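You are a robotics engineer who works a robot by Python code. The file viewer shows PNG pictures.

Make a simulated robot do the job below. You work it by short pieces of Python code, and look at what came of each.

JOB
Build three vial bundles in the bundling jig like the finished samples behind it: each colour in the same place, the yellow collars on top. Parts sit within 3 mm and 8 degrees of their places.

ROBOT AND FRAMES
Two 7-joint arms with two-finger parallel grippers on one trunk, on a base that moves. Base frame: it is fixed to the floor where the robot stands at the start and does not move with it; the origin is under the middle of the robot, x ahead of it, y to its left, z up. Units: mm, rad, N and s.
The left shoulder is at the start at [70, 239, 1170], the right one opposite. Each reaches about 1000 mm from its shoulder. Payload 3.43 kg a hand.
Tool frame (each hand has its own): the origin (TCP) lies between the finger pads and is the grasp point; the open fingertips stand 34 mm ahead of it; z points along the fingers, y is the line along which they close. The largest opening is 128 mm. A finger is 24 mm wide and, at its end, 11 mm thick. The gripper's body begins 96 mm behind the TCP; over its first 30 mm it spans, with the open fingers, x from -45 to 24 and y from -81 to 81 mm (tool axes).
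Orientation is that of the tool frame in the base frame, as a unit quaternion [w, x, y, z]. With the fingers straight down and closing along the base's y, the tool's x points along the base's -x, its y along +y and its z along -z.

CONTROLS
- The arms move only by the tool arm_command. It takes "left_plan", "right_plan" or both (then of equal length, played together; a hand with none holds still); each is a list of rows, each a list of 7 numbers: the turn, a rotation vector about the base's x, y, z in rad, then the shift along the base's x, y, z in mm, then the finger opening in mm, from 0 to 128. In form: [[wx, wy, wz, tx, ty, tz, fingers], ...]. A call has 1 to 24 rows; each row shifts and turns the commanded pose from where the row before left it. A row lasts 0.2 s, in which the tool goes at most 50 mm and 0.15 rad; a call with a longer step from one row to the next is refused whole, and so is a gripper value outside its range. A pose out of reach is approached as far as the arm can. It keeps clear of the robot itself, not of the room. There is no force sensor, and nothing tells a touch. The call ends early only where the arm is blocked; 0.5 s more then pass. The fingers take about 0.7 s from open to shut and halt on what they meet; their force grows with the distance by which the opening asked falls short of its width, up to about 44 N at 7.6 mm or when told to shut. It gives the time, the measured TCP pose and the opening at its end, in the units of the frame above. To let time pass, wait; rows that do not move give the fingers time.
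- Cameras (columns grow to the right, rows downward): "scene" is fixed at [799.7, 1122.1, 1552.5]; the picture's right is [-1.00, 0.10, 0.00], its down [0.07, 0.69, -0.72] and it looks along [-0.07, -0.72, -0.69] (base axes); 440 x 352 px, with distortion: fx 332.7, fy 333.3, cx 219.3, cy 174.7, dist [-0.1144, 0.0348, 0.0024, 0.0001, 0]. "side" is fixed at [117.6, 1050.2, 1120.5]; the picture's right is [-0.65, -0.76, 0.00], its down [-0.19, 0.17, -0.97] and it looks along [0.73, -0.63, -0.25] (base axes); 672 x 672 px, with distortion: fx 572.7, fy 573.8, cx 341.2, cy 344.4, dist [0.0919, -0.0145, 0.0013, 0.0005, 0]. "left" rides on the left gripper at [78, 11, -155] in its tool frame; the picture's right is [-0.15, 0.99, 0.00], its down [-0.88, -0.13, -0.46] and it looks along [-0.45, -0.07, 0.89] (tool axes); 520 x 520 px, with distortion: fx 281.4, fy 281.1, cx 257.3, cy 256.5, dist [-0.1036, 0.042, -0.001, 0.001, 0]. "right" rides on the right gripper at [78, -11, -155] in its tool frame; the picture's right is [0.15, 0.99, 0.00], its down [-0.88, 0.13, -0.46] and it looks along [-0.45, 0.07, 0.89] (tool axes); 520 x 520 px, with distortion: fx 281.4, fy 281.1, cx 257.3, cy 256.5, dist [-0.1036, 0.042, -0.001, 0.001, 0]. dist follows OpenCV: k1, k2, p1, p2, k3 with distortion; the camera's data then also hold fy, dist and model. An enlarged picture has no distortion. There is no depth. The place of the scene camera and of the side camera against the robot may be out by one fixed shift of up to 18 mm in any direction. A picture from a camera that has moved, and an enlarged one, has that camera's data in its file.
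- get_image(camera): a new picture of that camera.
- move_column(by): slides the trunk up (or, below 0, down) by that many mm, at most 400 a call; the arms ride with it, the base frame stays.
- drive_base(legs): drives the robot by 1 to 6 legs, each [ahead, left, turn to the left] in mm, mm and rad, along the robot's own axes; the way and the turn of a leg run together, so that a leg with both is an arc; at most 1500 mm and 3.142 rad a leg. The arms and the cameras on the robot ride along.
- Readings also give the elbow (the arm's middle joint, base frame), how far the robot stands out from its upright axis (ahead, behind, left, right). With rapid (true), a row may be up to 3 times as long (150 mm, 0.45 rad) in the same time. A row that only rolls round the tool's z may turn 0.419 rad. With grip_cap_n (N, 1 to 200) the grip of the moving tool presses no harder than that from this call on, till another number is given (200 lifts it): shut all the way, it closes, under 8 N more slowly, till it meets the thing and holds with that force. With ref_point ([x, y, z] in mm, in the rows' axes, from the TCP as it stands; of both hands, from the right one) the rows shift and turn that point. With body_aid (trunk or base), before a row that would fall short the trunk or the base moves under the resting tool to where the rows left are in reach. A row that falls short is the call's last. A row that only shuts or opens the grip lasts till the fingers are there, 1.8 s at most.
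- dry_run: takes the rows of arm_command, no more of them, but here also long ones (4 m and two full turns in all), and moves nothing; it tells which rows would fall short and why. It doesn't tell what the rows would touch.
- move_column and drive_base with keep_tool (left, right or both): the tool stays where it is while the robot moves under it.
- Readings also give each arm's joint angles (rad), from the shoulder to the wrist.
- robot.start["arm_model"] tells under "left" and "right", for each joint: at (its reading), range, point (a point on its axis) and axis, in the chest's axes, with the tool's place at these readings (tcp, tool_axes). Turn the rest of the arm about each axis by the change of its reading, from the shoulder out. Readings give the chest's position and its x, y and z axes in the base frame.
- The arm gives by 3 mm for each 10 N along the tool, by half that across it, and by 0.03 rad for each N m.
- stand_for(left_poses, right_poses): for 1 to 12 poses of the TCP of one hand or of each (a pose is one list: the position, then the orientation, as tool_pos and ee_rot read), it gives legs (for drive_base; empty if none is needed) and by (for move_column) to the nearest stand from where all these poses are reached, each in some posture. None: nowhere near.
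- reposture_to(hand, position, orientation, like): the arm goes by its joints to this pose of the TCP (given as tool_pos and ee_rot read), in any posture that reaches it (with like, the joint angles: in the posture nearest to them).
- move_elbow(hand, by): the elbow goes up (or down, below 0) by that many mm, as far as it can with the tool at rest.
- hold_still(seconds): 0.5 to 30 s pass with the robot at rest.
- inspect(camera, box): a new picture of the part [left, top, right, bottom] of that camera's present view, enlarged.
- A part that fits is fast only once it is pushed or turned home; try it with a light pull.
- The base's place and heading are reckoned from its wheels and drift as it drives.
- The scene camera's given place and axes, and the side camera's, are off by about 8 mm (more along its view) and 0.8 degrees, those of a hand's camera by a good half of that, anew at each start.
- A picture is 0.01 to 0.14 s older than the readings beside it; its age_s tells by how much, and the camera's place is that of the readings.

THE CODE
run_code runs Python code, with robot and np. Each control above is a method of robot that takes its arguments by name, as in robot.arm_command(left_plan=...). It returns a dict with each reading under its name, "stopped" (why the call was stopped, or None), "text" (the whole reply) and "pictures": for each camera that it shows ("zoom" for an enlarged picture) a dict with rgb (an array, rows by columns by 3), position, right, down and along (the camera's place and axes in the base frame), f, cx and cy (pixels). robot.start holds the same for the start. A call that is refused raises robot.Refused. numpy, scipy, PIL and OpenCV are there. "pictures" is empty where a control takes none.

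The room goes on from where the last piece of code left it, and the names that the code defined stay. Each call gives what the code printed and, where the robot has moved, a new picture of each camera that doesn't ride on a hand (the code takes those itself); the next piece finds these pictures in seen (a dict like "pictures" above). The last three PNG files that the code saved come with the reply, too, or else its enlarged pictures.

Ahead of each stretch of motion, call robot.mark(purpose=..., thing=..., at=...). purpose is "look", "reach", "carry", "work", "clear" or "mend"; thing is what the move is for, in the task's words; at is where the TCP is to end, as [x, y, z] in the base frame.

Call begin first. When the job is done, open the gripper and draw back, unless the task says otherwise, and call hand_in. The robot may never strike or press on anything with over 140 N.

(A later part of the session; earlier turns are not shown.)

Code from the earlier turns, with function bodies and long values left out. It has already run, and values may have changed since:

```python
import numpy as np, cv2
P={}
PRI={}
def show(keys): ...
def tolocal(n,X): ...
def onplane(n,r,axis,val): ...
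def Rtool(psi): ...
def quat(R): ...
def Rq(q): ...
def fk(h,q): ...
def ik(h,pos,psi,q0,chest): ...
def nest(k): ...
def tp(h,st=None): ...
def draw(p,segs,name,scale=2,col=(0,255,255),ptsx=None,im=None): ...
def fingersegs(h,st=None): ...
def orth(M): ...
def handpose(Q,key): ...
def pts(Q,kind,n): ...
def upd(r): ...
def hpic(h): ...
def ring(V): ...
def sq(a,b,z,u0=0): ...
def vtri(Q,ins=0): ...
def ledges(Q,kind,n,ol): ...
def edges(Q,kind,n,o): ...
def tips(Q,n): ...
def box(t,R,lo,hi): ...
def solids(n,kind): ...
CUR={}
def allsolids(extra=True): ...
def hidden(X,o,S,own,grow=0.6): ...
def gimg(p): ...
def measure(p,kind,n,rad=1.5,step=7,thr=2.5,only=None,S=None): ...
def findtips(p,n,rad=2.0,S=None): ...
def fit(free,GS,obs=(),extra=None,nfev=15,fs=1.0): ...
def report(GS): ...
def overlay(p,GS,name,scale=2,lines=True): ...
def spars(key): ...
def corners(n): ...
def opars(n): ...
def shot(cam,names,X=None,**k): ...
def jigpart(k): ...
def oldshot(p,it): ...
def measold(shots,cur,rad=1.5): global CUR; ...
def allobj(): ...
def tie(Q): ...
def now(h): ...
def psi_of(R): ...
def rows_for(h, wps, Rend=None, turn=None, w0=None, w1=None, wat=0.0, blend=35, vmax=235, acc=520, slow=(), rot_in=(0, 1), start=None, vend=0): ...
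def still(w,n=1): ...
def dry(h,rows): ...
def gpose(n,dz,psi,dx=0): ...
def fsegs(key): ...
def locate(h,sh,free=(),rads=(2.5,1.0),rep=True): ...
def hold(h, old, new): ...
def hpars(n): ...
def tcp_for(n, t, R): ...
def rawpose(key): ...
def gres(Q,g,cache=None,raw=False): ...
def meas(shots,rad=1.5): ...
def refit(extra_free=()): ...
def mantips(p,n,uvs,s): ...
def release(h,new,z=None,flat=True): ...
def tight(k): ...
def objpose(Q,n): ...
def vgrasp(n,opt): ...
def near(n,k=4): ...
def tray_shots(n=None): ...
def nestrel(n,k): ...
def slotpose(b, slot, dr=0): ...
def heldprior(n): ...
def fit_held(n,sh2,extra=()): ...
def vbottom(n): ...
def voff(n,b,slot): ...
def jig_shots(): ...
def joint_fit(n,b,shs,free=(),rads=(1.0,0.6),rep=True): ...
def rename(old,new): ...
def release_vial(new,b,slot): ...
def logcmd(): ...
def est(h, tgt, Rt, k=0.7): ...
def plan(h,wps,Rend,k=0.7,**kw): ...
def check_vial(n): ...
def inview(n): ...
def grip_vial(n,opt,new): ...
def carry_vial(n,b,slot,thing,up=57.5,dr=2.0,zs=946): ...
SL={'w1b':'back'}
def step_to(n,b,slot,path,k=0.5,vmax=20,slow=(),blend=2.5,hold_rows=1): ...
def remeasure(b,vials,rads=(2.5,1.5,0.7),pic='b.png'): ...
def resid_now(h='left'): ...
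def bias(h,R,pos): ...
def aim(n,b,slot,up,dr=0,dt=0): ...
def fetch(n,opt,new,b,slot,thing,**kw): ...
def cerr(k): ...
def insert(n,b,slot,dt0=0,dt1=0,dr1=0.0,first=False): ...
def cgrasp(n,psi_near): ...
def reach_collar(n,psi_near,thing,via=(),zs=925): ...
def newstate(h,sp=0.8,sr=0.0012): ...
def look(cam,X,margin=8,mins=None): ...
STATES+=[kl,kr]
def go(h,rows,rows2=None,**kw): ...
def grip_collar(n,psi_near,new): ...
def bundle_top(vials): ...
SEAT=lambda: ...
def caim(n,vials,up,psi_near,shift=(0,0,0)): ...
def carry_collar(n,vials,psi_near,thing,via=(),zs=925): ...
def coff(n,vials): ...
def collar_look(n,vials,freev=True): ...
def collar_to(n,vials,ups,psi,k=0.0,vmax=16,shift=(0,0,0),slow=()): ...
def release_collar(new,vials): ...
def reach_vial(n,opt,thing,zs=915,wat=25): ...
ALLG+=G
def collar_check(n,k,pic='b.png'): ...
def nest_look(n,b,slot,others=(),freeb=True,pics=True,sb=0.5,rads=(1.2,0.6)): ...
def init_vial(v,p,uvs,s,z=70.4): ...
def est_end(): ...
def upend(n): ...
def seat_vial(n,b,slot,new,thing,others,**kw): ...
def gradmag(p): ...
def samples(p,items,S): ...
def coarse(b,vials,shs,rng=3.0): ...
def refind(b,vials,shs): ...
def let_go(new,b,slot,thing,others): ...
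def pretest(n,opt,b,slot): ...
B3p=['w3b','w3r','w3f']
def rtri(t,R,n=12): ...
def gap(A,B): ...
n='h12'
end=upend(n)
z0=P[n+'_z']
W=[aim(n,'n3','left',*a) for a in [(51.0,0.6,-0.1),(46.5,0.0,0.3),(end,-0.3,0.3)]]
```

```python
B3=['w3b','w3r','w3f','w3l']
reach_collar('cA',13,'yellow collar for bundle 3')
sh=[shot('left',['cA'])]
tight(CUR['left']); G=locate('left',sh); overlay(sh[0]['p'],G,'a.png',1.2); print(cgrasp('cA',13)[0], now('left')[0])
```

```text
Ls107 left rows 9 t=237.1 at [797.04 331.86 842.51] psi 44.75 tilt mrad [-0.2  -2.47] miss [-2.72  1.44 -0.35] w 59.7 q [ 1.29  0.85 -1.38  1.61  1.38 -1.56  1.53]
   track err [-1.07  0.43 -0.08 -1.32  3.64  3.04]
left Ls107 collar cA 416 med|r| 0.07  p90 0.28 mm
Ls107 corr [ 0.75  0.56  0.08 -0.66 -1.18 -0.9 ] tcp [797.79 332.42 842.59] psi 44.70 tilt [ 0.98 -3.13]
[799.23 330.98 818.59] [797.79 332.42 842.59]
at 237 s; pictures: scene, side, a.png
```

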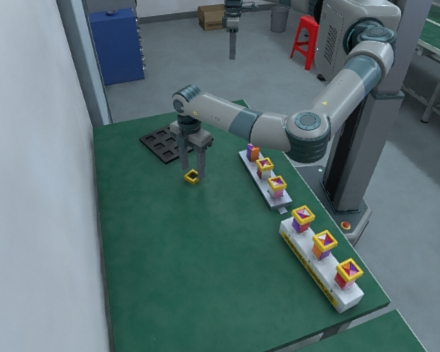

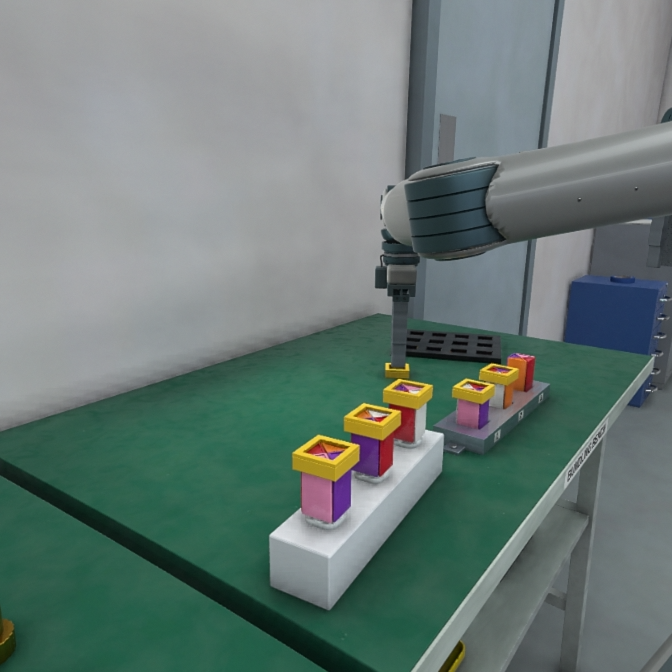

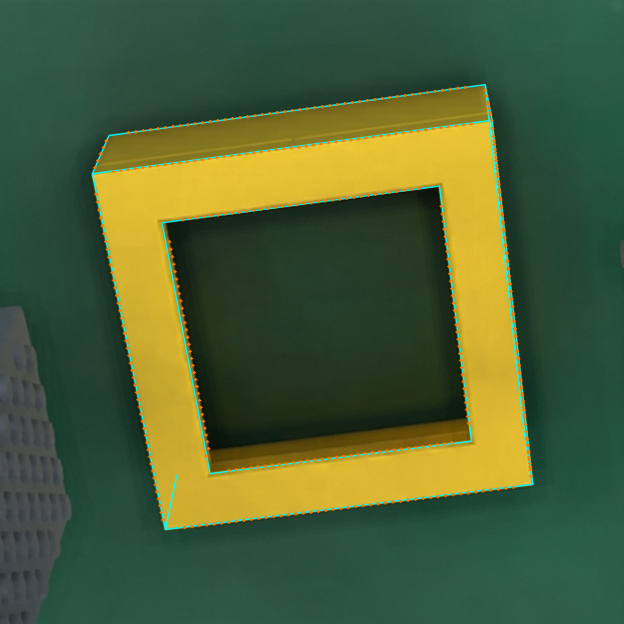

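```python
ALLG.extend(G); STATES.append(CUR['left'])
grip_collar('cA',13,'k3')
carry_collar('k3',B3,13,'yellow collar for bundle 3')
_=collar_look('k3',B3)
for v in B3: voff(v,'n3',SL[v])
```

```text
Ls108 left rows 4 t=239.5 at [801.08 330.06 817.04] psi 44.69 tilt mrad [-1.54 -2.06] miss [ 2.09 -1.16 -1.55] w 41.0 q [ 1.26  0.83 -1.4   1.58  1.36 -1.51  1.51]
   track err [ 1.77 -0.17 -1.55 -3.26  3.97  4.27]
{'k3_x': -0.58, 'k3_y': 1.97, 'k3_z': -34.96, 'k3_a': -0.15, 'k3_p': 0.0, 'k3_q': -0.0}
left Ls108 collar k3 333 med|r| 0.05  p90 0.08 mm
k3 [ -0.18   0.15 -35.07   0.15   1.64  -3.41]
Ls109 left rows 10 t=242.3 at [588.07 268.98 890.98] psi 12.05 tilt mrad [-5.29 -9.13] miss [-2.52 -0.85  0.19] w 41.0 q [ 1.29  1.03 -1.38  2.36  1.44 -1.63  1.52]
   track err [-0.75 -1.02 -1.35 -3.53  3.1   2.08]
Ls109 corr [ 0.86  1.18  1.21  0.89  0.53 -1.52] tcp [588.93 270.16 892.19] psi 11.97 tilt [-5.83 -8.24]
Ls109 corr [ 0.74  1.1   1.17  1.62 -0.61 -1.65] tcp [588.81 270.07 892.14] tilt [-4.69 -7.5 ]
k3 [ -0.17   0.21 -35.08   0.2    5.55  -5.51] sd [0.04 0.03 0.09 0.07 2.05 1.86]
left Ls109 collar k3 297 med|r| 0.05  p90 0.09 mm
side  collar k3 75 med|r| 0.07  p90 0.21 mm
scene  collar k3 44 med|r| 0.15  p90 0.33 mm
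k3 vs bundle (u,v,up) [ 0.77  0.82 16.23] yaw 0.09 tilt mrad [0.48 0.92]
bundle top in jig frame [-90.78  -0.04  70.3 ]
w3b vs n3 back: bottom (radial,tang,up) [-0.28 -1.26  0.55] top [-0.88 -1.13  0.54] yaw 0.18
w3r vs n3 right: bottom (radial,tang,up) [ 0.1  -0.93  0.07] top [-0.09 -0.73  0.07] yaw -1.39
w3f vs n3 front: bottom (radial,tang,up) [ 0.52 -0.38  0.04] top [0.25 0.19 0.04] yaw -1.54
w3l vs n3 left: bottom (radial,tang,up) [0.37 0.08 0.22] top [ 0.86 -0.03  0.22] yaw -0.83
at 242 s; pictures: scene, side, c.png, a.png, b.png
```

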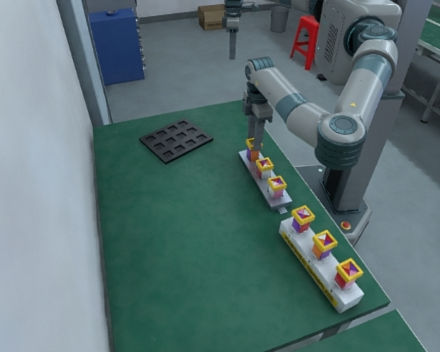

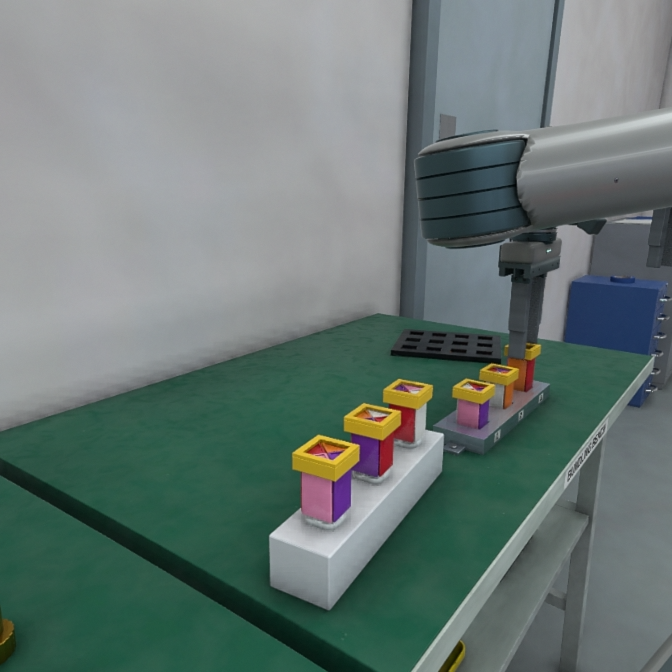

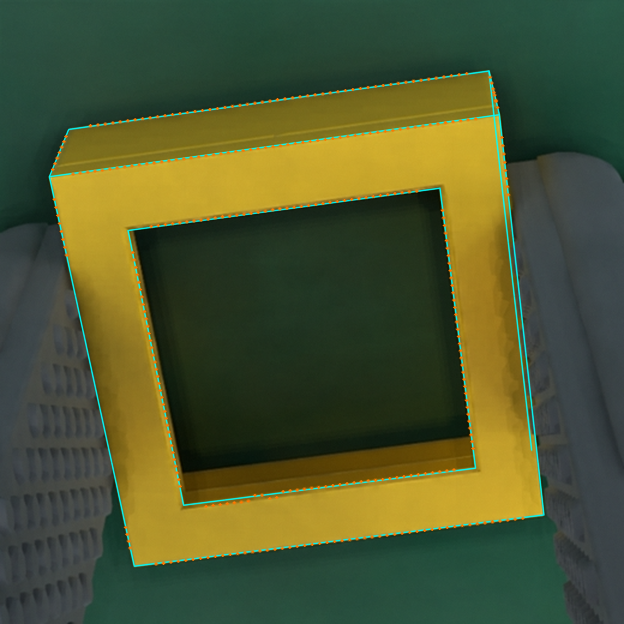

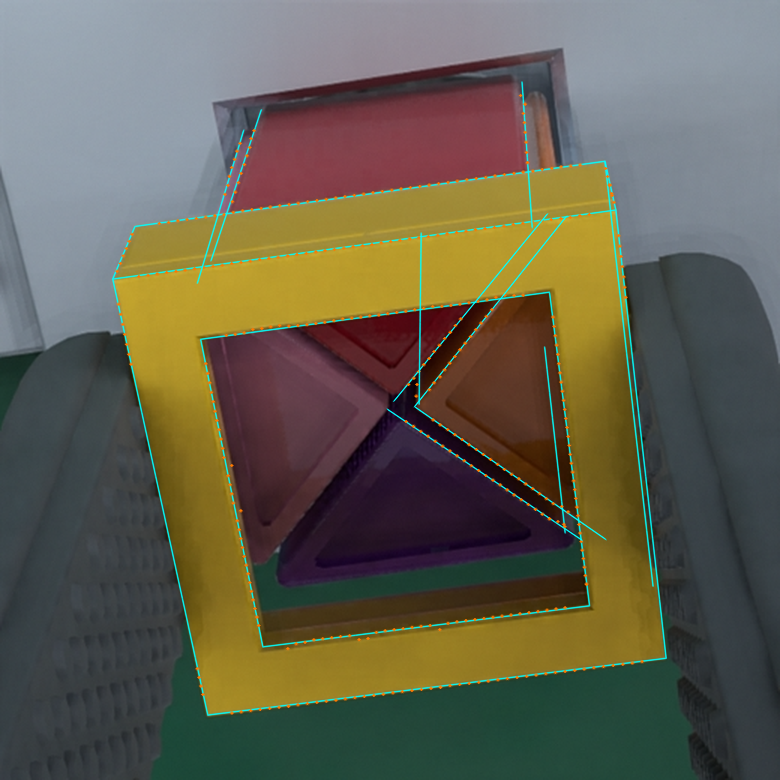

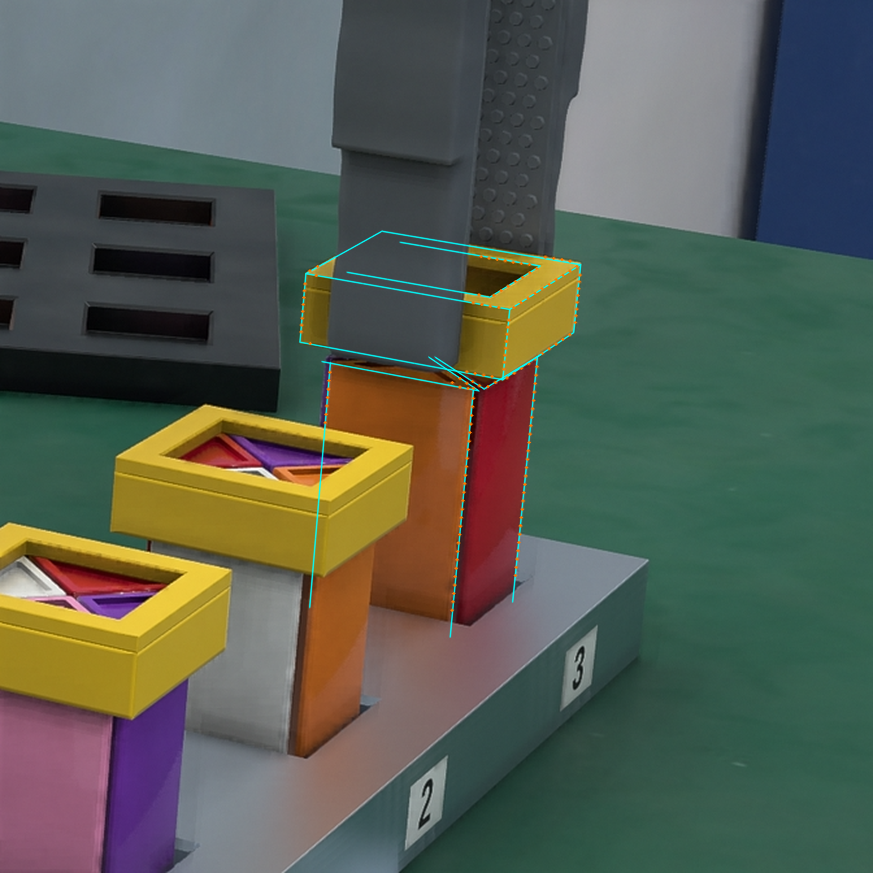

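```python
collar_to('k3',B3,[SEAT()+3.3,SEAT()+1.2],13,k=0.1,shift=(0.15,-0.1,0))
_=collar_look('k3',B3)
```

```text
Ls110 left rows 3 t=243.0 at [590.4  268.76 888.49] psi 12.06 tilt mrad [-3.8  -9.39] miss [ 0.57 -0.65 -0.15] w 41.0 q [ 1.28  1.03 -1.38  2.35  1.43 -1.63  1.51]
   track err [ 0.56 -0.58 -0.34 -4.41  2.09  3.84]
Ls110 corr [-0.14  0.93  0.85  1.22  1.35 -1.56] tcp [590.25 269.69 889.34] psi 11.97 tilt [-5.16 -8.17]
Ls110 corr [-0.23  0.86  0.83  1.7   0.62 -1.73] tcp [590.17 269.62 889.32] tilt [-4.44 -7.69]
k3 [ -0.15   0.2  -35.11   0.17   5.09  -5.92] sd [0.04 0.03 0.09 0.07 2.06 1.84]
left Ls110 collar k3 294 med|r| 0.06  p90 0.09 mm
side  collar k3 75 med|r| 0.07  p90 0.20 mm
scene  collar k3 44 med|r| 0.13  p90 0.32 mm
k3 vs bundle (u,v,up) [ 0.02 -0.52 13.38] yaw -0.08 tilt mrad [-0.27  1.47]
bundle top in jig frame [-90.79   0.05  70.3 ]
at 243 s; pictures: scene, side, a.png, b.png
```

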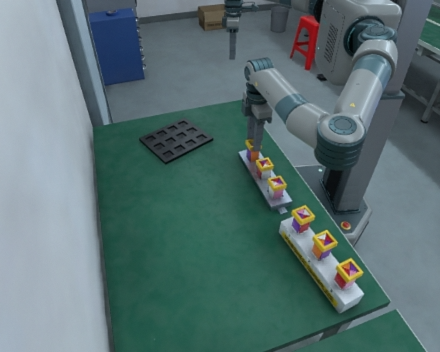

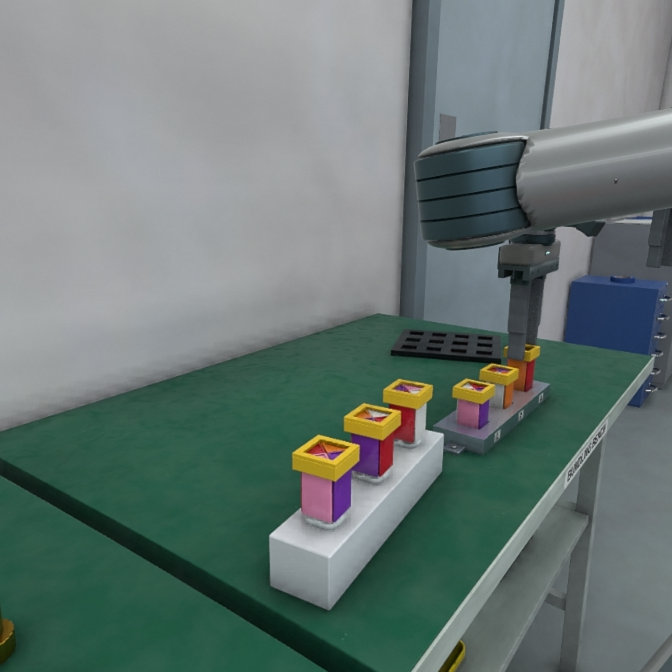

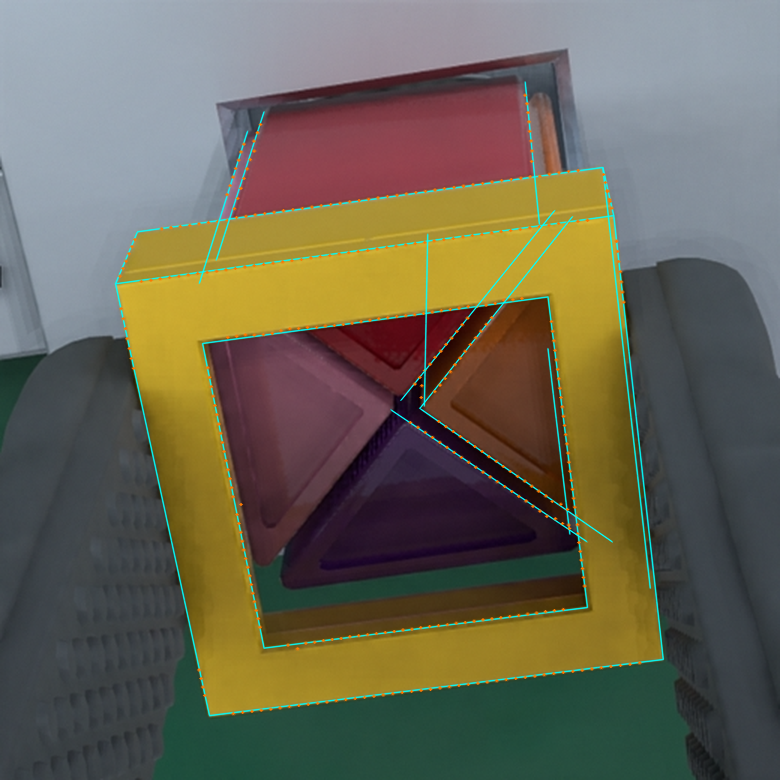

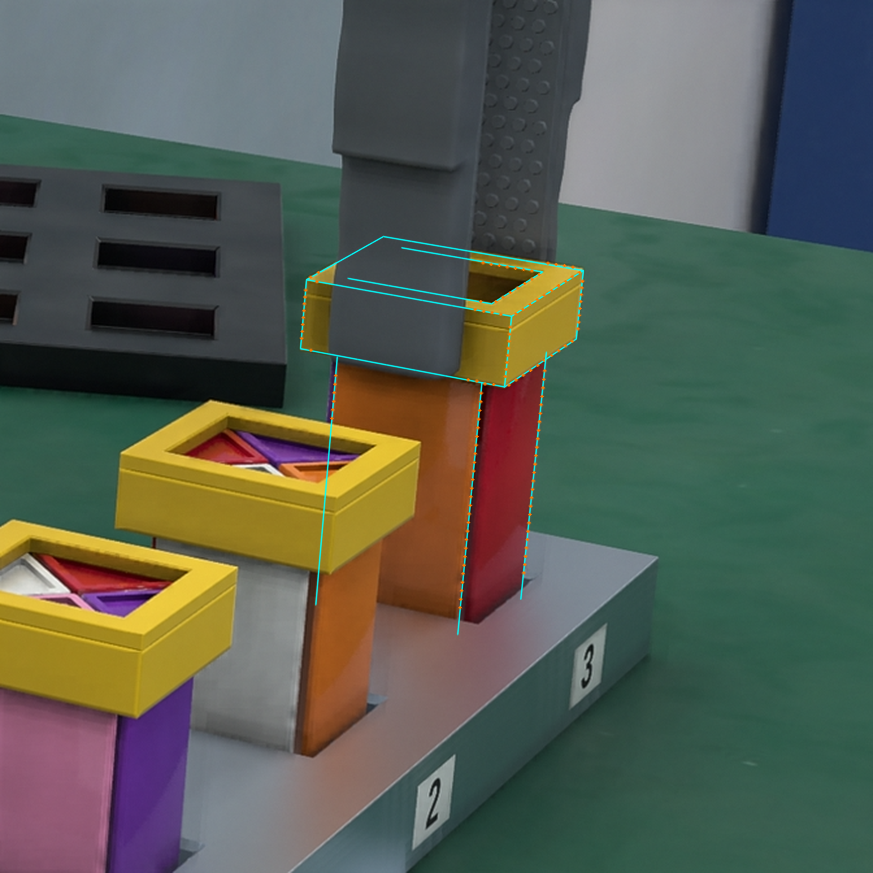

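```python
robot.mark(purpose='work',thing='yellow collar of bundle 3',at=(now('left')[0]-[0,0,13.4]).round(1).tolist())
collar_to('k3',B3,[SEAT()+0.3,-1.5],13,k=0.0,vmax=18,shift=(0.15,-0.1,0))
_=collar_look('k3',B3)
```

```text
Ls111 left rows 6 t=244.3 at [589.87 269.62 875.34] psi 12.06 tilt mrad [-4.64 -6.97] miss [0.05 0.29 0.89] w 41.0 q [ 1.26  1.02 -1.39  2.34  1.4  -1.61  1.51]
   track err [ 0.37  0.57  1.38 -3.45  2.65  2.39]
Ls111 corr [ 0.66 -0.01  0.48 -0.14  0.52 -1.34] tcp [590.53 269.61 875.82] psi 11.98 tilt [-5.17 -7.1 ]
Ls111 corr [ 0.59 -0.05  0.5   0.11 -0.04 -1.49] tcp [590.46 269.57 875.83] tilt [-4.61 -6.85]
k3 [ -0.17   0.19 -35.08   0.17   4.78  -5.68] sd [0.04 0.03 0.08 0.07 2.08 1.86]
left Ls111 collar k3 306 med|r| 0.05  p90 0.08 mm
side  collar k3 75 med|r| 0.07  p90 0.22 mm
scene  collar k3 42 med|r| 0.11  p90 0.27 mm
k3 vs bundle (u,v,up) [-0.16 -0.76 -0.08] yaw 0.28 tilt mrad [0.06 0.99]
bundle top in jig frame [-90.7    0.04  70.3 ]
at 244 s; pictures: scene, side, a.png, b.png
```

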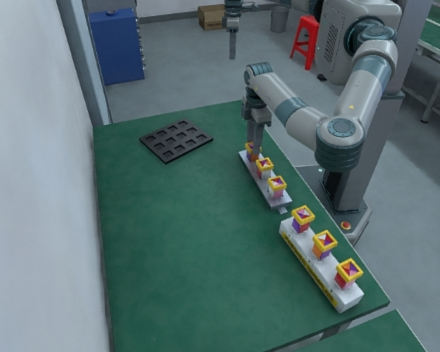

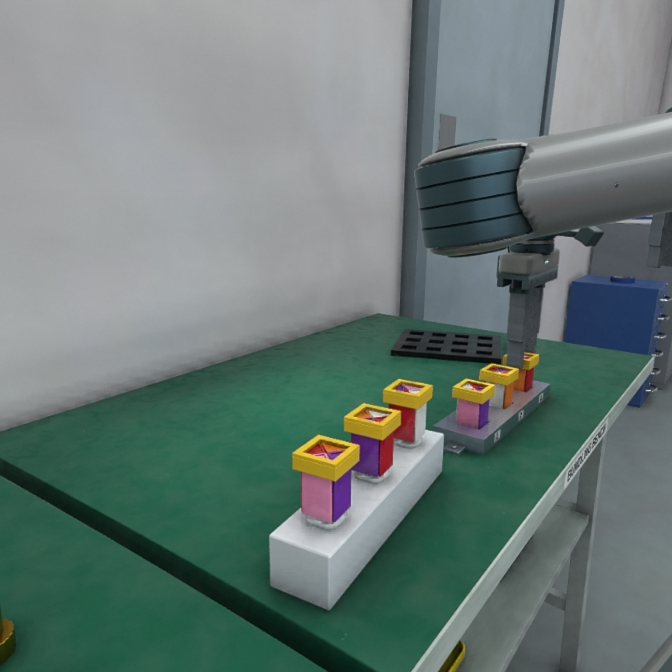

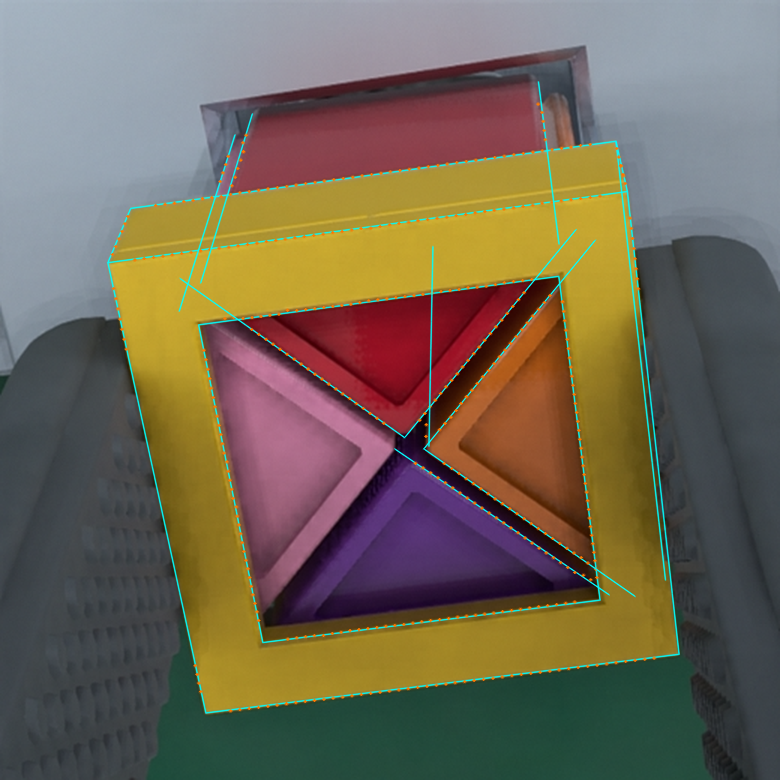

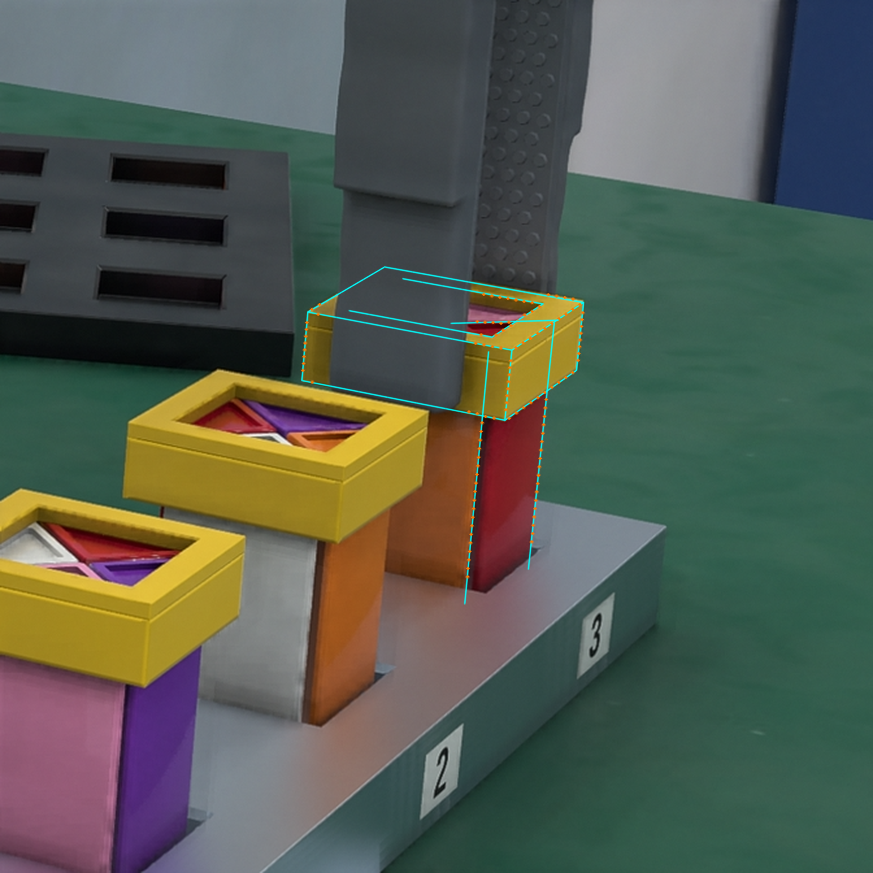

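```python
release_collar('K3',B3)
p0,R0=now('left'); tgt=np.array([600,300,1010.])
robot.mark(purpose='clear',thing='yellow collar of bundle 3',at=tgt.tolist())
go('left',still(56))
p0=est('left',tgt,R0,0.0)[0]
go('left',plan('left',[[p0[0],p0[1],p0[2]+55],tgt],R0,k=0.0,w1=70,wat=35,blend=25,slow=[(0,15,80)]))
for K,k in (('K1',1),('K2',2),('K3',3)): collar_check(K,k,pic='b.png')
from PIL import Image
r=robot.get_image(camera='left'); Image.fromarray(r['pictures']['left']['rgb']).resize((1040,1040),Image.LANCZOS).save('a.png')
r=robot.inspect(camera='side',box=[260,310,560,610]); Image.fromarray(r['pictures']['zoom']['rgb']).save('b.png')
r=robot.inspect(camera='scene',box=[215,135,395,315]); Image.fromarray(r['pictures']['zoom']['rgb']).save('c.png')
```

```text
Ls112 left rows 1 t=244.9 at [590.02 268.77 873.37] psi 12.10 tilt mrad [-4.28 -5.7 ] miss [-0.44 -0.8  -2.46] w 56.2 q [ 1.26  1.02 -1.39  2.34  1.39 -1.61  1.51]
   track err [ 0.53 -0.27 -0.59 -2.19  2.29  3.15]
Ls113 left rows 6 t=246.7 at [ 599.06  299.54 1010.55] psi 12.09 tilt mrad [-4.45 -6.58] miss [-0.94 -0.46  0.55] w 70.2 q [ 1.51  1.07 -1.25  2.3   1.74 -1.78  1.44]
   track err [-0.41 -0.73 -0.03 -1.9   2.15  5.31]
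side  collar K1 204 med|r| 0.09  p90 0.21 mm
scene  collar K1 104 med|r| 0.14  p90 0.25 mm
K1 (array([ 1.  , -0.31, 58.94]), np.float64(0.42)) tilt 0.0012996817649386099 -0.0005631854491281357
side  collar K2 188 med|r| 0.11  p90 0.25 mm
scene  collar K2 97 med|r| 0.10  p90 0.23 mm
K2 (array([ 0.96, -0.34, 58.91]), np.float64(-1.11)) tilt 1.7807467147941428e-05 0.0011362205917784475
side  collar K3 169 med|r| 0.09  p90 0.20 mm
scene  collar K3 89 med|r| 0.08  p90 0.18 mm
K3 (array([-1.17, -0.66, 58.89]), np.float64(-0.71)) tilt 0.0004627557347535843 -0.0015271979727669333
at 247 s; pictures: scene, side, a.png, b.png, c.png
```

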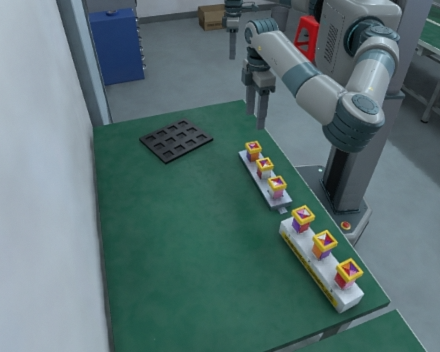

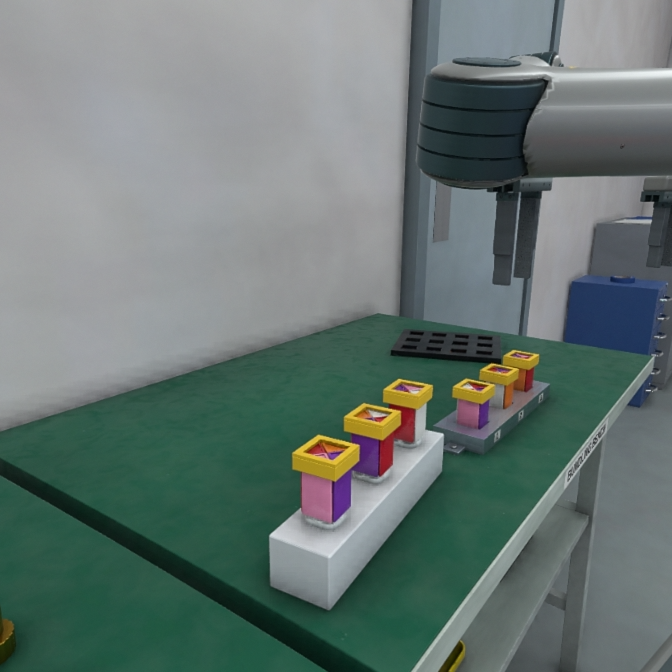

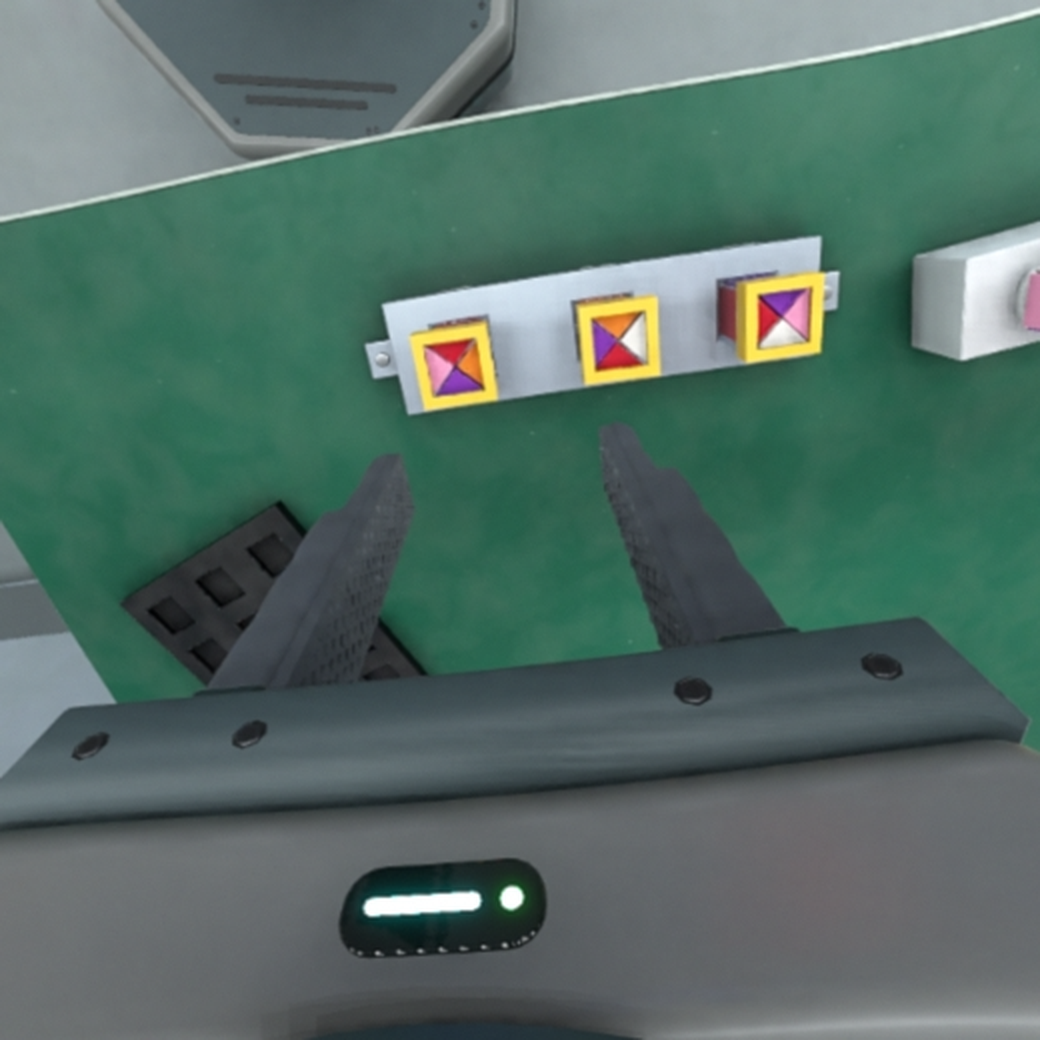

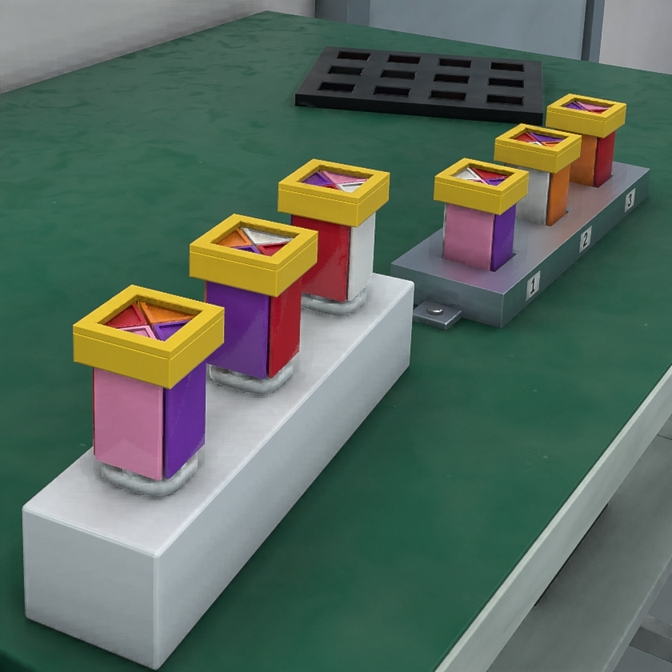

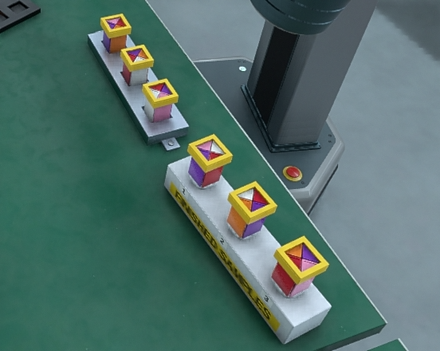

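```python
r=robot.inspect(camera='scene',box=[272,198,372,314]); Image.fromarray(r['pictures']['zoom']['rgb']).resize((int(r['pictures']['zoom']['rgb'].shape[1]*2),int(r['pictures']['zoom']['rgb'].shape[0]*2)),Image.LANCZOS).save('a.png')
r=robot.inspect(camera='left',box=[185,70,435,260]); Image.fromarray(np.ascontiguousarray(r['pictures']['zoom']['rgb'][::-1,::-1])).resize((1040,int(1040*r['pictures']['zoom']['rgb'].shape[0]/r['pictures']['zoom']['rgb'].shape[1])),Image.LANCZOS).save('b.png')
r=robot.inspect(camera='side',box=[430,335,560,465]); Image.fromarray(r['pictures']['zoom']['rgb']).save('c.png')
```

```text
at 247 s; pictures: a.png, b.png, c.png
```

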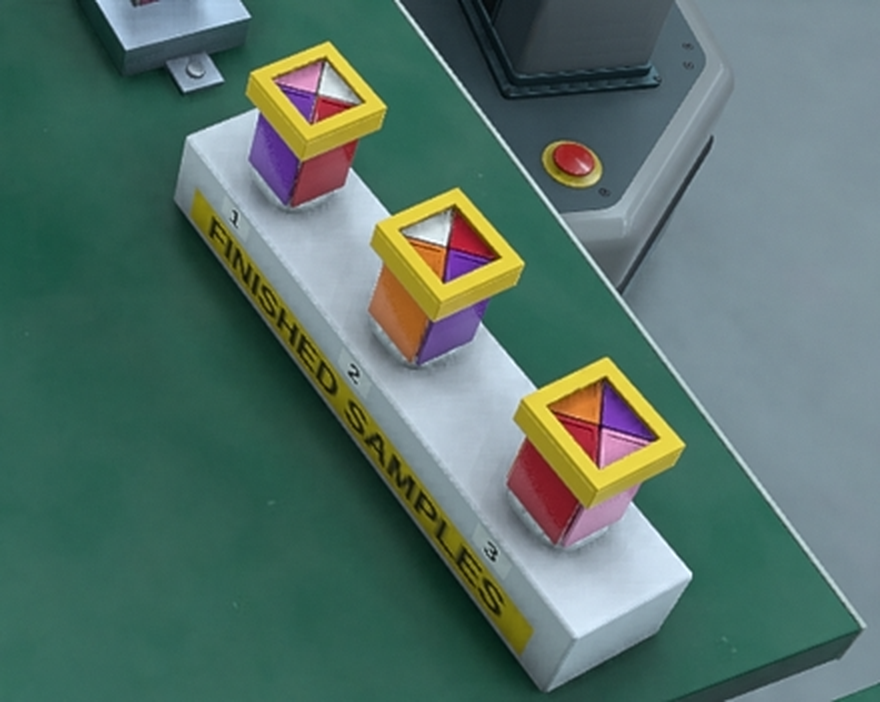

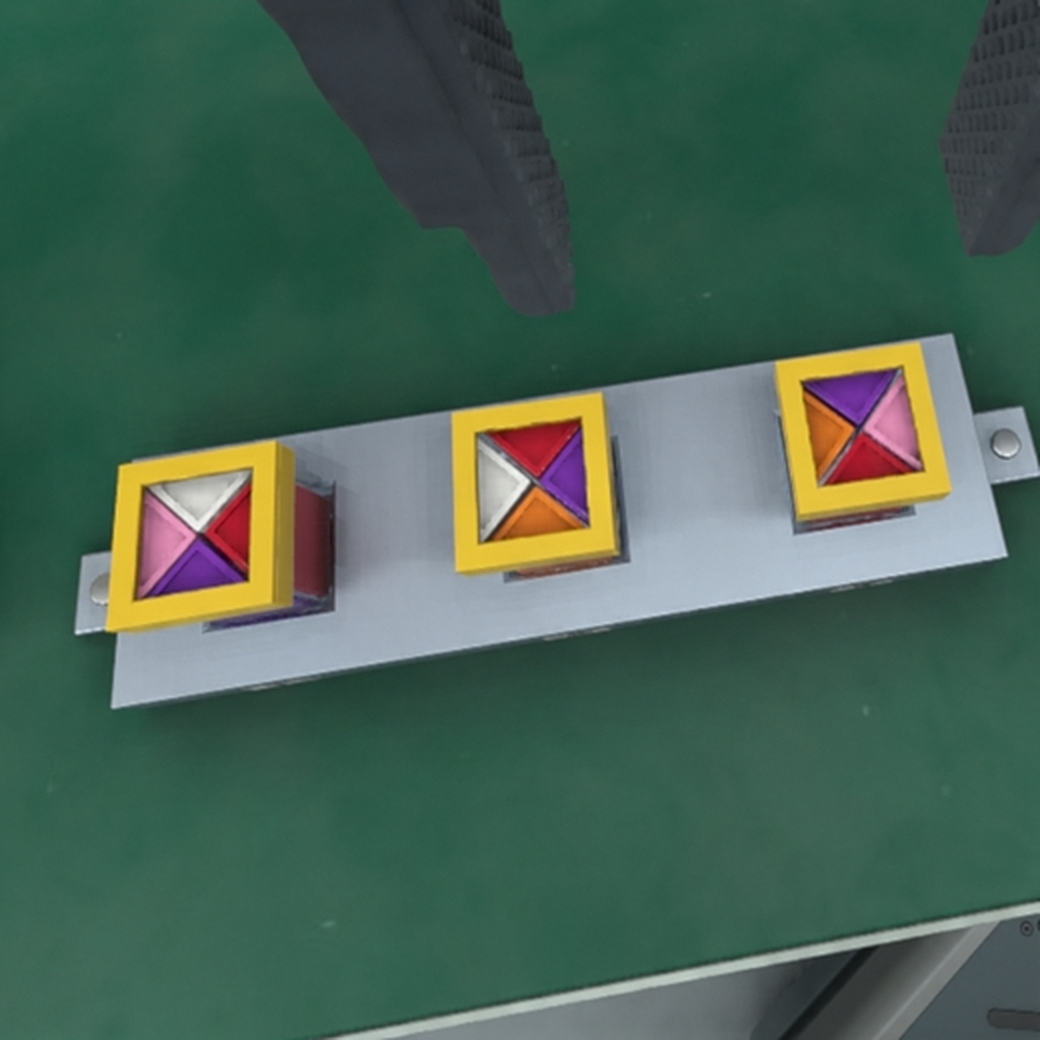

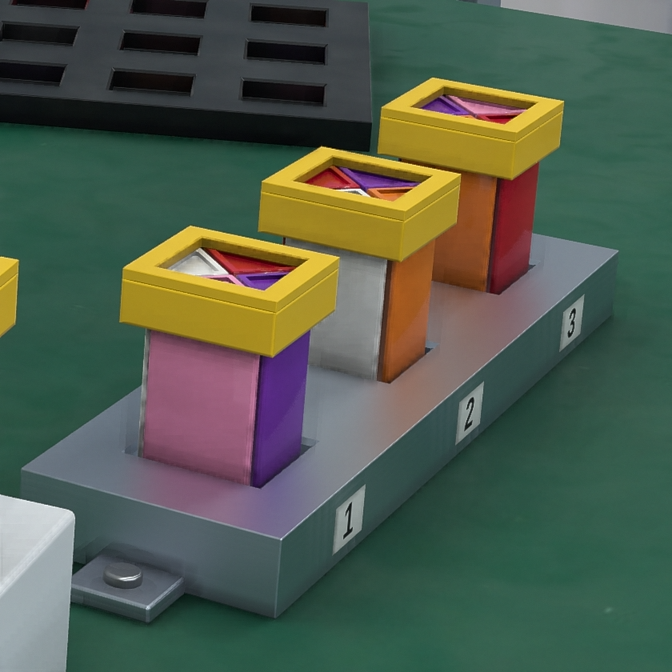

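Request:
hand_in()

```text
Handed in.
```

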